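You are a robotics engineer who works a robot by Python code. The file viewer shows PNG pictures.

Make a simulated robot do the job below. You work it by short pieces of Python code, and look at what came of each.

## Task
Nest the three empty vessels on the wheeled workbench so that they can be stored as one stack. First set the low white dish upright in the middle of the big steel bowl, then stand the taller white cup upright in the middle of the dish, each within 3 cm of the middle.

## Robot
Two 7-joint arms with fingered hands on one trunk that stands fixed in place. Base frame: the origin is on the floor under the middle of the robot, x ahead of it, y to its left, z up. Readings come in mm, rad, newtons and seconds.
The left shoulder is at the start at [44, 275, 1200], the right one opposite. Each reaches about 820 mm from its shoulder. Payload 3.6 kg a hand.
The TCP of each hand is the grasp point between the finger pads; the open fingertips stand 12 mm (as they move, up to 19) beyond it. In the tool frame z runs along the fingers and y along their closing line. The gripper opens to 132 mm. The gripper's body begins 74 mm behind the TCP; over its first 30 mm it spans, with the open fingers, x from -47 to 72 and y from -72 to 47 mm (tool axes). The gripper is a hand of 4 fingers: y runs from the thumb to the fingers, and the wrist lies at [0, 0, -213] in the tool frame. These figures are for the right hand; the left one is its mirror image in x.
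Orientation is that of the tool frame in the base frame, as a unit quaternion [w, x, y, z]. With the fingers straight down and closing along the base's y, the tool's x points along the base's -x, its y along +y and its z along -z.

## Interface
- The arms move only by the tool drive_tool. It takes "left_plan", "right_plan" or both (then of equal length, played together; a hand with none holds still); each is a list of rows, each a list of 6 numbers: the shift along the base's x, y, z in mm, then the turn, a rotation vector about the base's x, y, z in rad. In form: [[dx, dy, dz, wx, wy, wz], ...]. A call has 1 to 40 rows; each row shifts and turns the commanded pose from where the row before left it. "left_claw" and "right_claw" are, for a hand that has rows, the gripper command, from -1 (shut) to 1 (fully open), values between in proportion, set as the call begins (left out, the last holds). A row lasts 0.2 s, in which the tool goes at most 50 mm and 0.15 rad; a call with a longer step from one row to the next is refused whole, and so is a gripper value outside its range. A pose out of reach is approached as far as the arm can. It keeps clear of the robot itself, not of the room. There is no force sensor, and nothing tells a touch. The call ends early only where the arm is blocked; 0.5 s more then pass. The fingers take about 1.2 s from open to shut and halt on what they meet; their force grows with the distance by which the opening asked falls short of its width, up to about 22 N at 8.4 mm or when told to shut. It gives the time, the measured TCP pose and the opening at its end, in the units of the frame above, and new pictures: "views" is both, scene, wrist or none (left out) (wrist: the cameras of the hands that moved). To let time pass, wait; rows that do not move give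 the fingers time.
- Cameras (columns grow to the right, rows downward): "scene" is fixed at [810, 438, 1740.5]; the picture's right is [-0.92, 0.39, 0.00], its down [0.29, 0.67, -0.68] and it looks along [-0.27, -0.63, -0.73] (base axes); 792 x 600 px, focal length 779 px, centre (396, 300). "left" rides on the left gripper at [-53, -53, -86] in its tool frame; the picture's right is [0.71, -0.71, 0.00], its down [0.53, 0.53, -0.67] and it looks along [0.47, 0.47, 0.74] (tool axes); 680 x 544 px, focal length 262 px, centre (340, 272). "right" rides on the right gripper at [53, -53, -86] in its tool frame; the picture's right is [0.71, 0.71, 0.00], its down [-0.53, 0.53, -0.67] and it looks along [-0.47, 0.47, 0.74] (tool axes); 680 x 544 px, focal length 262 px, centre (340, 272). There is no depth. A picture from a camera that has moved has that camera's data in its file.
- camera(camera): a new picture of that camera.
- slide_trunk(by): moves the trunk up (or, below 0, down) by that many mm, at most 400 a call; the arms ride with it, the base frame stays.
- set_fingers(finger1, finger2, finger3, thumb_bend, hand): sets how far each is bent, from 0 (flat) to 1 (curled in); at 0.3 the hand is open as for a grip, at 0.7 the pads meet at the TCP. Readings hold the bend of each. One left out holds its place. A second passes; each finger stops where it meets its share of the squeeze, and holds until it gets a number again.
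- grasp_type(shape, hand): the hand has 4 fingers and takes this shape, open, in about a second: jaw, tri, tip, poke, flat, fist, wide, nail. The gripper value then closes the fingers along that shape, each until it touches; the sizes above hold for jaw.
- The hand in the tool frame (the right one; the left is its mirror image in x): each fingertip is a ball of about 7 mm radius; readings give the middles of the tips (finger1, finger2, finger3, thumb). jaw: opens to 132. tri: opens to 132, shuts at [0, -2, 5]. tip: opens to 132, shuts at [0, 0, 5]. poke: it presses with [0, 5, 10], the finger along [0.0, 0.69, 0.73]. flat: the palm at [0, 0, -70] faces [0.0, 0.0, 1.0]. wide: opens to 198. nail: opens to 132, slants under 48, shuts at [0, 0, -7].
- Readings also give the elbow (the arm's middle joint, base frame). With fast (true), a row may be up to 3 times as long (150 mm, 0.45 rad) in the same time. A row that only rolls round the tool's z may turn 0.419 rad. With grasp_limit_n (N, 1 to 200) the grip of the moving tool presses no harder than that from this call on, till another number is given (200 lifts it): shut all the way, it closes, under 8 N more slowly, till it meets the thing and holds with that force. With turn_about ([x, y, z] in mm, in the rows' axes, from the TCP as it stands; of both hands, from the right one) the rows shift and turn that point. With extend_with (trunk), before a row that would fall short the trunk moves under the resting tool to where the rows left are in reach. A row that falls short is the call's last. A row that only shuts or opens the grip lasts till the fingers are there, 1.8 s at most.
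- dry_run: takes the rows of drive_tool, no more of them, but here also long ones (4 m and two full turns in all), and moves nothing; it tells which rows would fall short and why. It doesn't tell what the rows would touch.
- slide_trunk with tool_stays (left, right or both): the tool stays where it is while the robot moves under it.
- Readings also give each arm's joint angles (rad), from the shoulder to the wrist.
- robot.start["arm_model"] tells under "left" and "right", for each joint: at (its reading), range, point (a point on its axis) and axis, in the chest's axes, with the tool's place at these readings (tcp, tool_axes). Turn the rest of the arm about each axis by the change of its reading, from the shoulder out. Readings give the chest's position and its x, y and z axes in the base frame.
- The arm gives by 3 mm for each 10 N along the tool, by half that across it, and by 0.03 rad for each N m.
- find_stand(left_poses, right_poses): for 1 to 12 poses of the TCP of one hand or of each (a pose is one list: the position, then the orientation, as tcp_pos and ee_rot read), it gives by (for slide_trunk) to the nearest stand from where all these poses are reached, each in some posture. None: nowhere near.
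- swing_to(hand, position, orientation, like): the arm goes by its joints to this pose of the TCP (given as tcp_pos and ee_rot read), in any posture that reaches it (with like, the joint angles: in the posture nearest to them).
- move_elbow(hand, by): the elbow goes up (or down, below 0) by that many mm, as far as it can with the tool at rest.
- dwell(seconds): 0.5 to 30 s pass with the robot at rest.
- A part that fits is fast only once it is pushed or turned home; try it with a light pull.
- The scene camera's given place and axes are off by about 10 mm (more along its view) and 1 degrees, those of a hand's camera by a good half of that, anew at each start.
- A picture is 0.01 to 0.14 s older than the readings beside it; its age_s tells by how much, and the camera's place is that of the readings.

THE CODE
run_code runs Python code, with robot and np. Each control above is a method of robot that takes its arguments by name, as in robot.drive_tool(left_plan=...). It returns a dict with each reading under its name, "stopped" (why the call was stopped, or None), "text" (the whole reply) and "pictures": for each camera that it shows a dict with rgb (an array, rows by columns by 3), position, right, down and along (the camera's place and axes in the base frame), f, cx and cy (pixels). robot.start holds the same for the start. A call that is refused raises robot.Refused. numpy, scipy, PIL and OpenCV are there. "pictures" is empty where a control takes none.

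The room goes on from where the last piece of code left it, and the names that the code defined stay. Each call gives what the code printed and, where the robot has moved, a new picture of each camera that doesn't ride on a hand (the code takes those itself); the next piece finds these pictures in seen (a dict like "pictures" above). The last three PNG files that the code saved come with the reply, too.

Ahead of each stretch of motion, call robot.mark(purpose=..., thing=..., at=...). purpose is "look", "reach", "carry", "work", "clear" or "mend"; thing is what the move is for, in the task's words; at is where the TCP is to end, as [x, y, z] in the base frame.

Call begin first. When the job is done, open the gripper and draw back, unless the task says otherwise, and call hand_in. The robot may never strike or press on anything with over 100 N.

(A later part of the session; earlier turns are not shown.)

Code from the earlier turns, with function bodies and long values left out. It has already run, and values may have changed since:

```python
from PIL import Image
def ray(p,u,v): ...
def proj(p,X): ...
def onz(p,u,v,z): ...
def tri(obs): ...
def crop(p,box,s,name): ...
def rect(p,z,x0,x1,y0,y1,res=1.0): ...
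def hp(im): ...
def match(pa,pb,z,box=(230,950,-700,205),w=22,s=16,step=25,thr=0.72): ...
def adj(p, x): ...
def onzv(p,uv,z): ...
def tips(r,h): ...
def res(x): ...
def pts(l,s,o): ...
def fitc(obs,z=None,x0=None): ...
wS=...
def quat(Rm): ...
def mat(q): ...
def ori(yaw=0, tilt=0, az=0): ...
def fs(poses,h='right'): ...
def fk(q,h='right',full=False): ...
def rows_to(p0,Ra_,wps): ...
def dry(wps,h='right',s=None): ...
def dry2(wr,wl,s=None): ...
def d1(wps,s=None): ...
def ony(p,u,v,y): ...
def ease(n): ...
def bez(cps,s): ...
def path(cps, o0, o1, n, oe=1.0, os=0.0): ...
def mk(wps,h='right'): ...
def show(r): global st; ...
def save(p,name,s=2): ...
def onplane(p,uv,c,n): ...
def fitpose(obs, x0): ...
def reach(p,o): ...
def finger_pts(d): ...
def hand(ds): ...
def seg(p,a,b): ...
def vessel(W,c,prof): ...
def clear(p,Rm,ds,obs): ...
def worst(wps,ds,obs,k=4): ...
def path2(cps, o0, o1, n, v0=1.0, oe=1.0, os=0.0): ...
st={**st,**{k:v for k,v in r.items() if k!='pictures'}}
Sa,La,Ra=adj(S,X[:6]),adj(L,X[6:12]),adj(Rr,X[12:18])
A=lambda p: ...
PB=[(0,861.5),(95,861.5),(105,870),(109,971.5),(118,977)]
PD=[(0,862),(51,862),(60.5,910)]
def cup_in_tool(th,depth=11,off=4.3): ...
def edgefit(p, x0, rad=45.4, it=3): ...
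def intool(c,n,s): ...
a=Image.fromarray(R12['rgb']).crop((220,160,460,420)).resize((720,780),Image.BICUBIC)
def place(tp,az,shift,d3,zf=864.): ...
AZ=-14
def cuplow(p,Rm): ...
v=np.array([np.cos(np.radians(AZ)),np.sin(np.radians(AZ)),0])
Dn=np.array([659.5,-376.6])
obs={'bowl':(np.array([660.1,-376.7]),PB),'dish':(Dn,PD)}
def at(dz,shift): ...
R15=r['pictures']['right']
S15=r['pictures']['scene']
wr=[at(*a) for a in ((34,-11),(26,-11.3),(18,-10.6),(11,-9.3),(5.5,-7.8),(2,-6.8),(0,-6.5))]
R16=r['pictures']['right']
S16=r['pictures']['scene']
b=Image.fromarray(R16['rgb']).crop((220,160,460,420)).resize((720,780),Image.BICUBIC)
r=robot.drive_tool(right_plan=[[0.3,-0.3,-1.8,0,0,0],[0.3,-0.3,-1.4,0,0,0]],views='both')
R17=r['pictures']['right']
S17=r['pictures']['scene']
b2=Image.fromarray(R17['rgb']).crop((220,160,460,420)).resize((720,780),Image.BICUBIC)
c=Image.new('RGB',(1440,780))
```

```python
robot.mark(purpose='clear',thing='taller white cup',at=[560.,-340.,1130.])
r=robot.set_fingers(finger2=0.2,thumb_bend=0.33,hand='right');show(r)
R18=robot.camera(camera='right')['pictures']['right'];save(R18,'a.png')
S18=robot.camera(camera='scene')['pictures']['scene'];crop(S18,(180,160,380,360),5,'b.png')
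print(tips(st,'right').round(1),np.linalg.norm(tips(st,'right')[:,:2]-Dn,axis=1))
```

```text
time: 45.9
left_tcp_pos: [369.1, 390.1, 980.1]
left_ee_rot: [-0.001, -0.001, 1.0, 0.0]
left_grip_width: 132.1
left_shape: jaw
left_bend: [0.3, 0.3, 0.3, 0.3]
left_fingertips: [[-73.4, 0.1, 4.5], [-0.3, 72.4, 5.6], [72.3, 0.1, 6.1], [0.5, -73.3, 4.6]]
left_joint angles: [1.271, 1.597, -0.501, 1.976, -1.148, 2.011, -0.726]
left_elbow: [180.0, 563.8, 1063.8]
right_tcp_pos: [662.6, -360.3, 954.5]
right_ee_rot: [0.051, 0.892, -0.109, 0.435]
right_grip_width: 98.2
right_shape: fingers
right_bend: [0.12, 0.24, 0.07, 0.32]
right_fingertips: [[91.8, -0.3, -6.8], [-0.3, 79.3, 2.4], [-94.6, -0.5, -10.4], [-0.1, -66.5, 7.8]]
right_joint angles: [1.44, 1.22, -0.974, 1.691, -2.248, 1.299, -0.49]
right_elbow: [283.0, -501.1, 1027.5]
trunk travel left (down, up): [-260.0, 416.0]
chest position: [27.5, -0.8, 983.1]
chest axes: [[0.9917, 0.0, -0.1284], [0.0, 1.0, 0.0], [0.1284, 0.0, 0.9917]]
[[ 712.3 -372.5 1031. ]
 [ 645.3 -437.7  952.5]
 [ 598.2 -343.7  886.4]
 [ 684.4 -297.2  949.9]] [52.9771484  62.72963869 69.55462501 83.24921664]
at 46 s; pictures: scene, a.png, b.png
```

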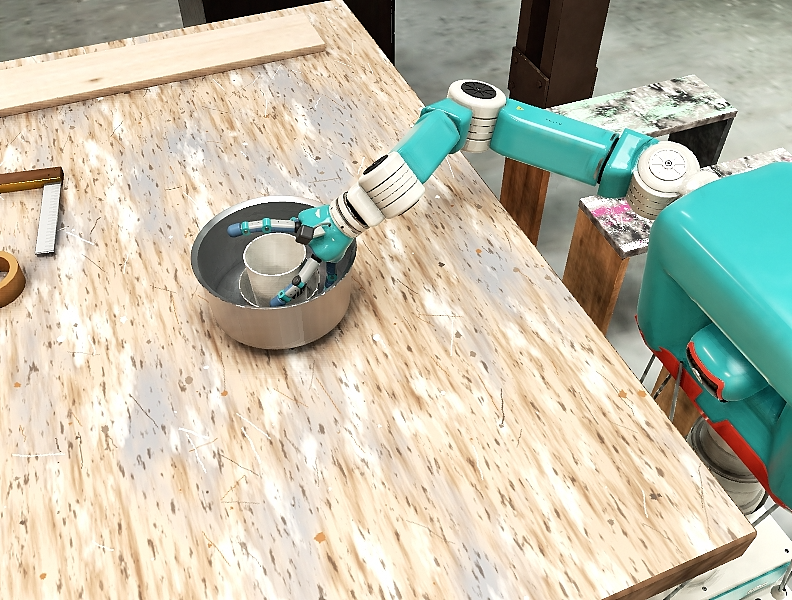

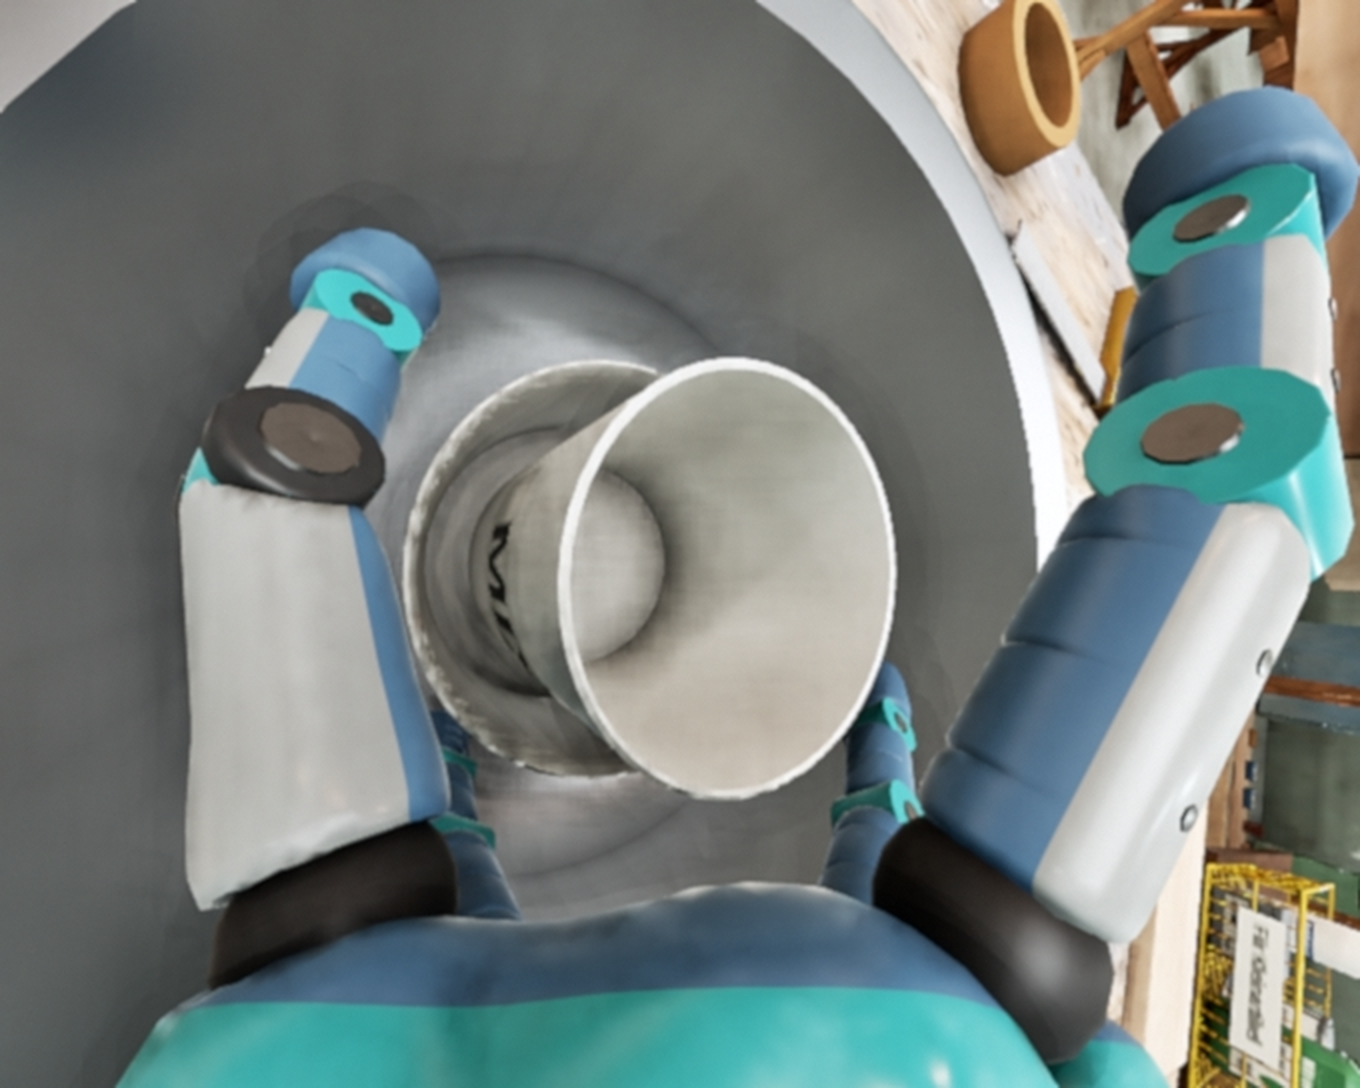

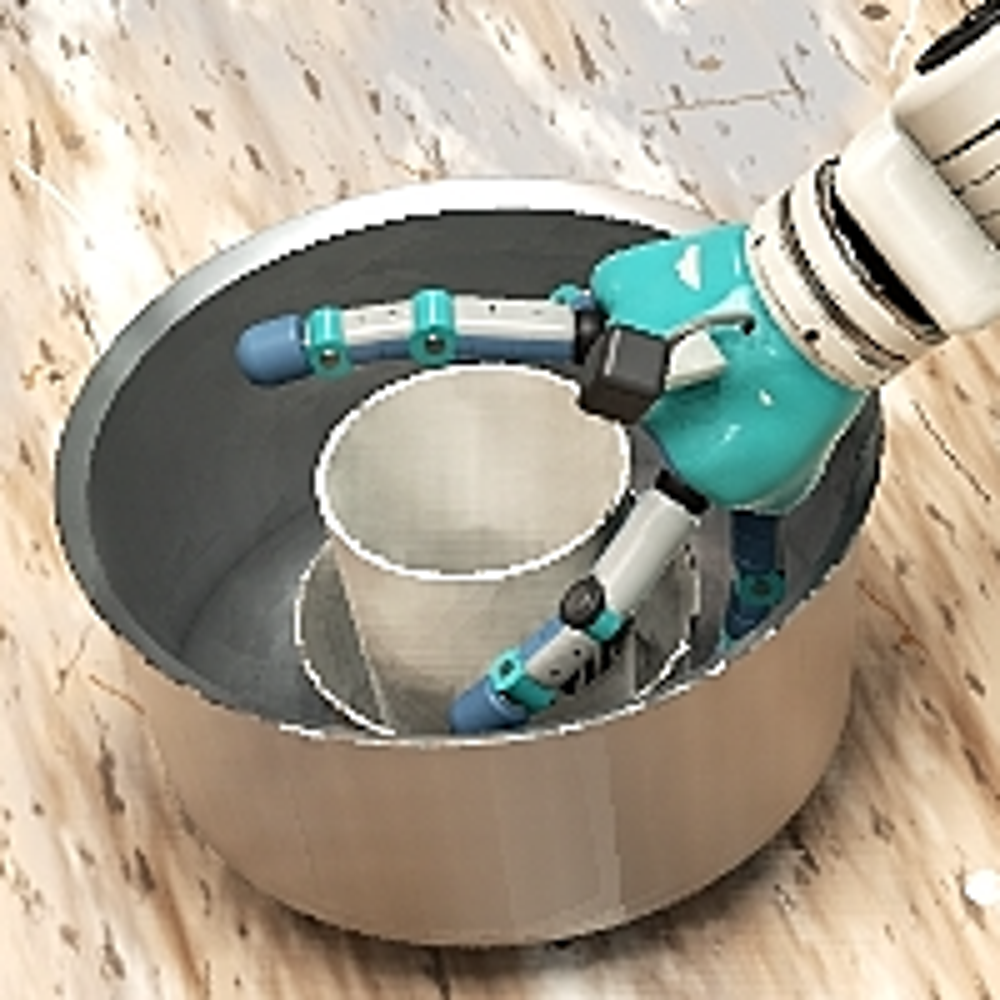

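```python
c18=pts([(735,355),(680,367),(620,408),(578,475),(558,560),(568,650),(605,735),(660,783),(725,799),(790,782),(850,730),(885,655),(897,575),(886,495),(856,425),(815,381),(775,361)],2,(0,0))
f18=pts([(605,468),(635,485),(657,520),(665,565),(655,610),(625,647),(585,662)],2,(0,0))
x,e=fitpose([(A(R18),c18,45.4,0),(A(R18),f18,36.8,97)],[662,-377,964]);print(x.round(3),e)
obs2={**obs,'cup':(x[:2],[(0,864),(38,864),(45.6,964)])}
p0=np.array(st['right_tcp_pos']);Rn=mat(st['right_ee_rot'])
off=[(-2.5,3),(-6,9),(-8,19),(-8,33),(-7,52),(-6,74),(-6,97),(-9,120),(-19,142),(-38,159),(-62,170),(-84,176),(-99,178),(-105,179)]
wr=[(p0+v*s+[0,0,z],Rn) for s,z in off]
dense=[(a[0]*(1-k)+b_[0]*k,Rn) for a,b_ in zip([(p0,Rn)]+wr[:-1],wr) for k in (0,.33,.66)]
print(worst(dense,[92,79,95,66.5],obs2,6),wr[-1][0])
rr=mk(wr);t=robot.dry_run(right_plan=rr)['text'];print(t)
if t.startswith('every') and worst(dense,[92,79,95,66.5],obs2,1)[0][1]>2:
    r=robot.drive_tool(right_plan=rr,views='both');show(r)
    R19=r['pictures']['right'];S19=r['pictures']['scene'];save(R19,'a.png');crop(S19,(180,160,380,360),5,'b.png')
```

```text
[ 6.62508e+02 -3.77422e+02  9.66233e+02  7.00000e-03 -3.00000e-03] 0.3301756753323062
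[('f3-dish', 4.3), ('f2-cup', 4.7), ('f3-bowl', 7.2), ('body-bowl', 7.2), ('th-bowl', 16.1), ('f3-cup', 23.6)] [ 560.71894874 -334.89820096 1133.5       ]
right 14 max step 26.4 0.0
every row is in reach
right fingertips at the last pose, as now bent (base frame): [[609.0, -348.0, 1210.0], [543.0, -413.0, 1132.0], [496.0, -319.0, 1065.0], [581.0, -273.0, 1130.0]]
time: 49.0
left_tcp_pos: [369.0, 390.1, 980.1]
left_ee_rot: [-0.001, -0.001, 1.0, 0.0]
left_grip_width: 132.1
left_shape: jaw
left_bend: [0.3, 0.3, 0.3, 0.3]
left_fingertips: [[-73.4, 0.1, 4.5], [-0.3, 72.4, 5.6], [72.3, 0.1, 6.1], [0.5, -73.3, 4.6]]
left_joint angles: [1.271, 1.597, -0.501, 1.974, -1.148, 2.011, -0.726]
left_elbow: [180.0, 563.8, 1063.8]
right_tcp_pos: [559.9, -335.1, 1133.8]
right_ee_rot: [0.051, 0.892, -0.11, 0.436]
right_grip_width: 98.9
right_shape: fingers
right_bend: [0.12, 0.19, 0.08, 0.32]
right_fingertips: [[91.8, -0.3, -6.8], [-0.3, 83.5, -0.1], [-94.2, 0.4, -8.6], [-0.2, -68.5, 5.6]]
right_joint angles: [1.784, 1.302, -0.82, 1.794, -1.965, 1.717, -0.552]
right_elbow: [262.9, -497.2, 1107.8]
right joints allow a turn about the tool's z of: [3.665, -2.443]
trunk travel left (down, up): [-260.0, 416.0]
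chest position: [27.3, -0.7, 983.1]
chest axes: [[0.9918, 0.0, -0.1282], [0.0, 1.0, -0.0001], [0.1282, 0.0001, 0.9918]]
at 49 s; pictures: scene, a.png, b.png
```

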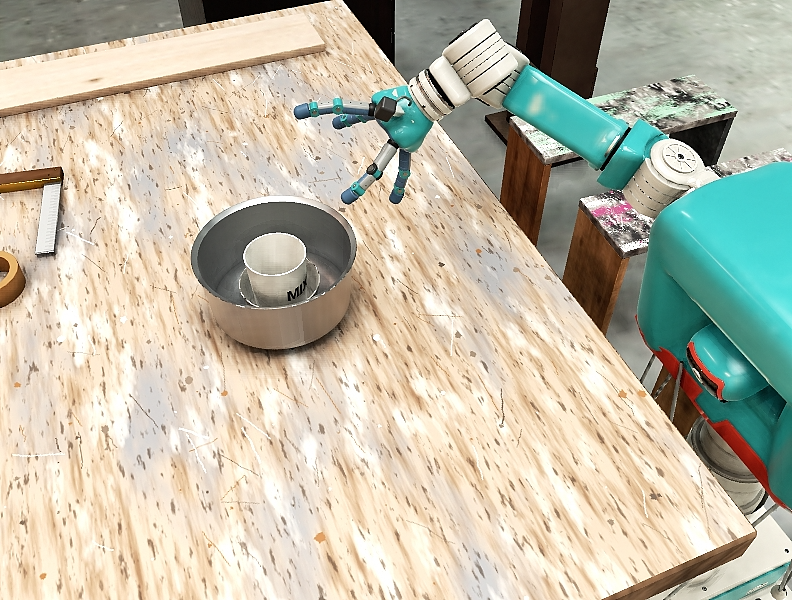

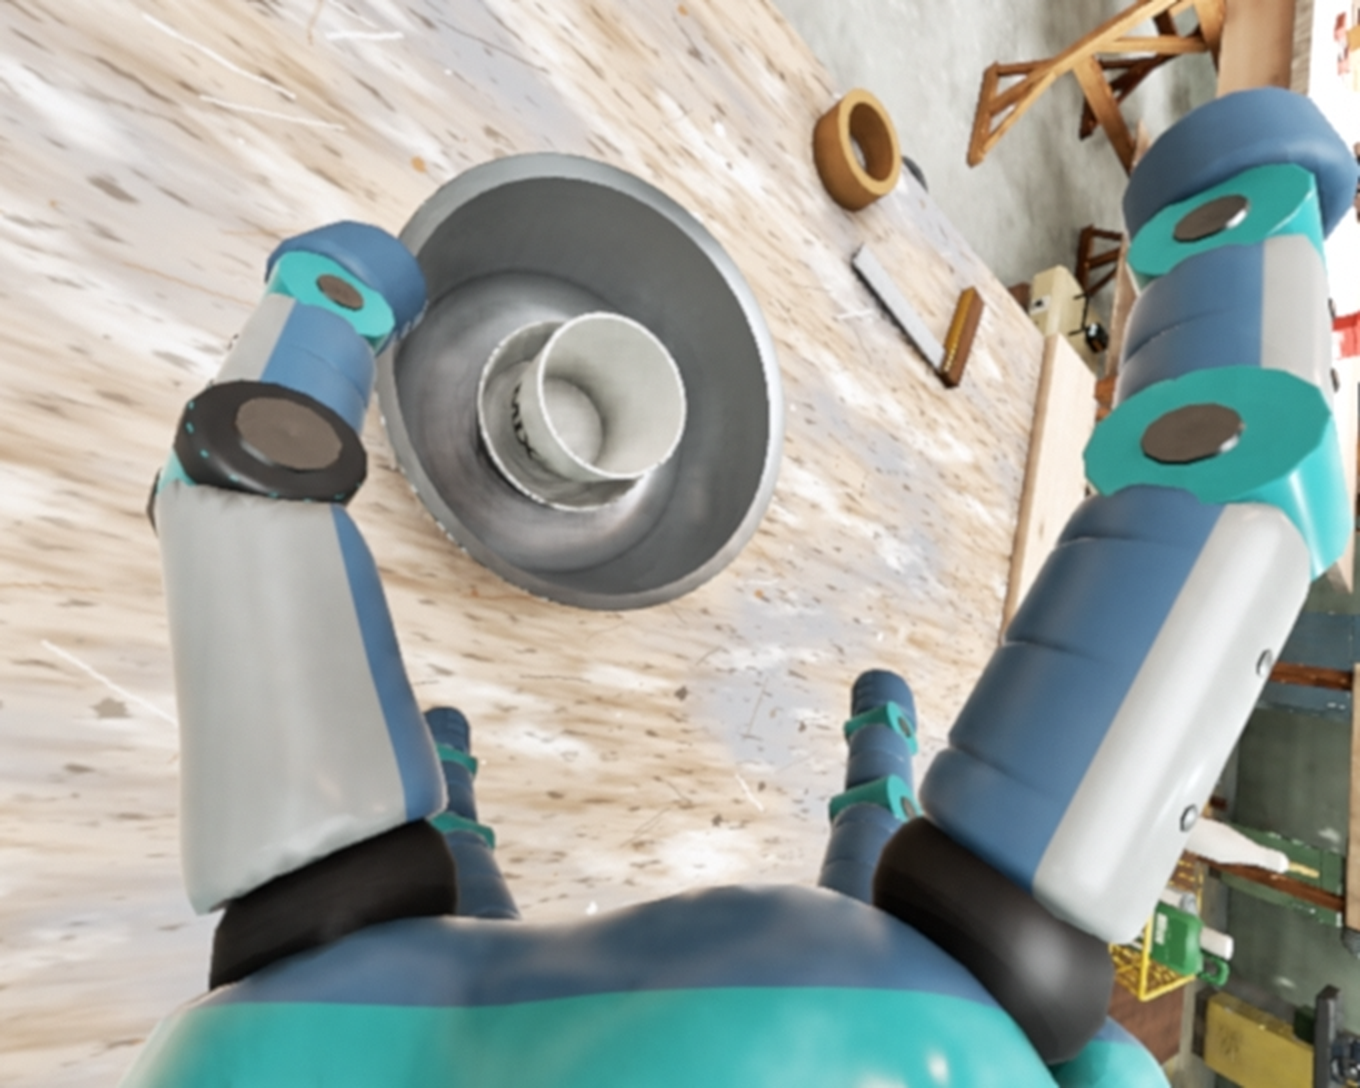

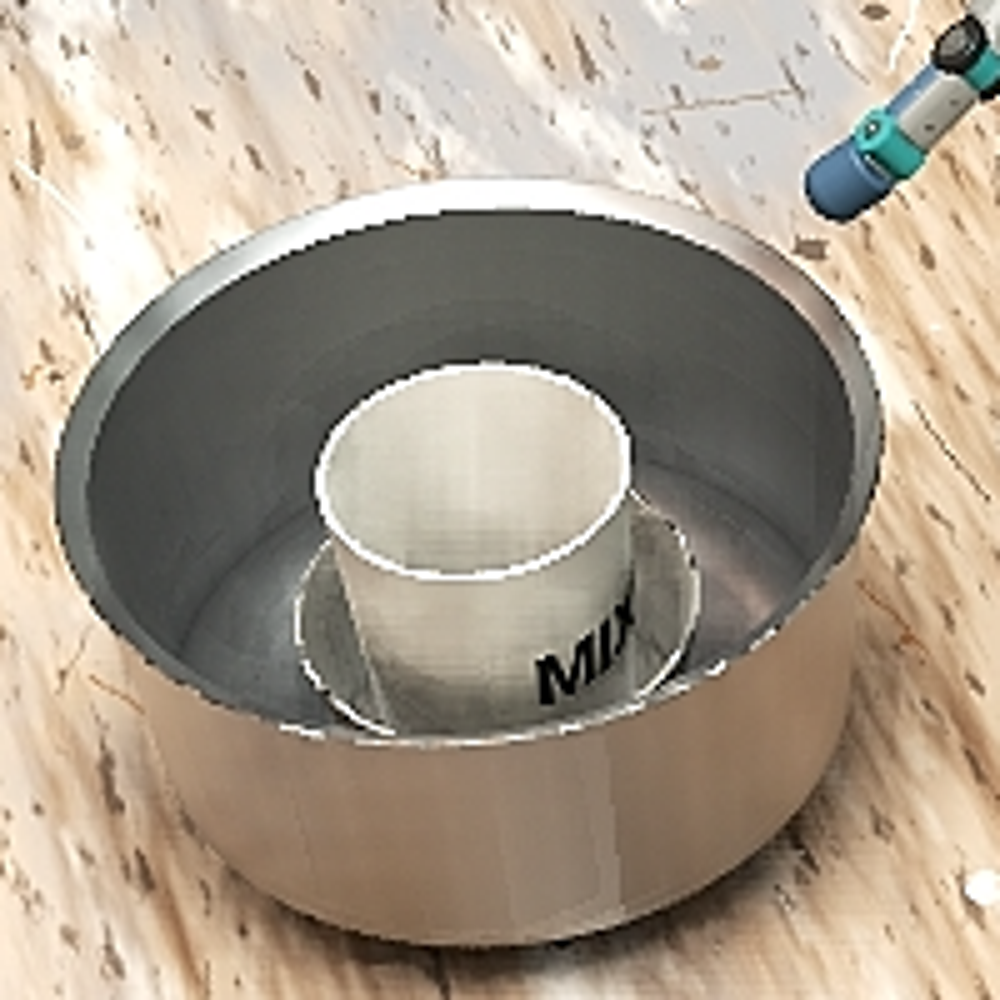

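```python
cs=pts([(490,360),(410,372),(345,412),(314,480),(335,545),(400,575),(470,581),(550,562),(610,520),(632,460),(610,403),(560,371)],5,(180,160))
cw=pts([(602,312),(565,323),(543,352),(537,385),(548,425),(578,462),(622,480),(660,467),(683,432),(684,390),(665,350),(635,321)],2,(0,0))
ds=pts([(330,540),(303,580),(294,630),(310,680),(360,720),(650,508),(688,548),(701,595),(690,645),(660,685)],5,(180,160))
dw=pts([(555,321),(510,337),(485,370),(479,410),(490,455),(520,490),(565,511),(605,506),(635,485)],2,(0,0))
bw=pts([(550,153),(480,166),(420,210),(380,380),(400,470),(450,540),(520,590),(610,611),(690,592),(755,530),(783,430),(770,330),(725,245),(650,181)],2,(0,0))
print('cup',fitc([(Sa,cs),(A(R19),cw)],x0=[660,-377,45,965]))
print('dish',fitc([(Sa,ds),(A(R19),dw)],x0=[660,-377,60,910]))
print('bowl',fitc([(Sa,wS),(A(R19),bw)],x0=[660,-377,118,977]))
```

```text
cup (array([ 661.6, -377.4,   46.1,  965.7]), np.float64(0.68))
dish (array([ 660.3, -375.5,   60. ,  910.3]), np.float64(0.62))
bowl (array([ 661. , -375.1,  117.8,  978.2]), np.float64(1.26))
at 49 s; pictures: none, as the robot has not moved
```

Request:
hand_in()

```text
Handed in.
```

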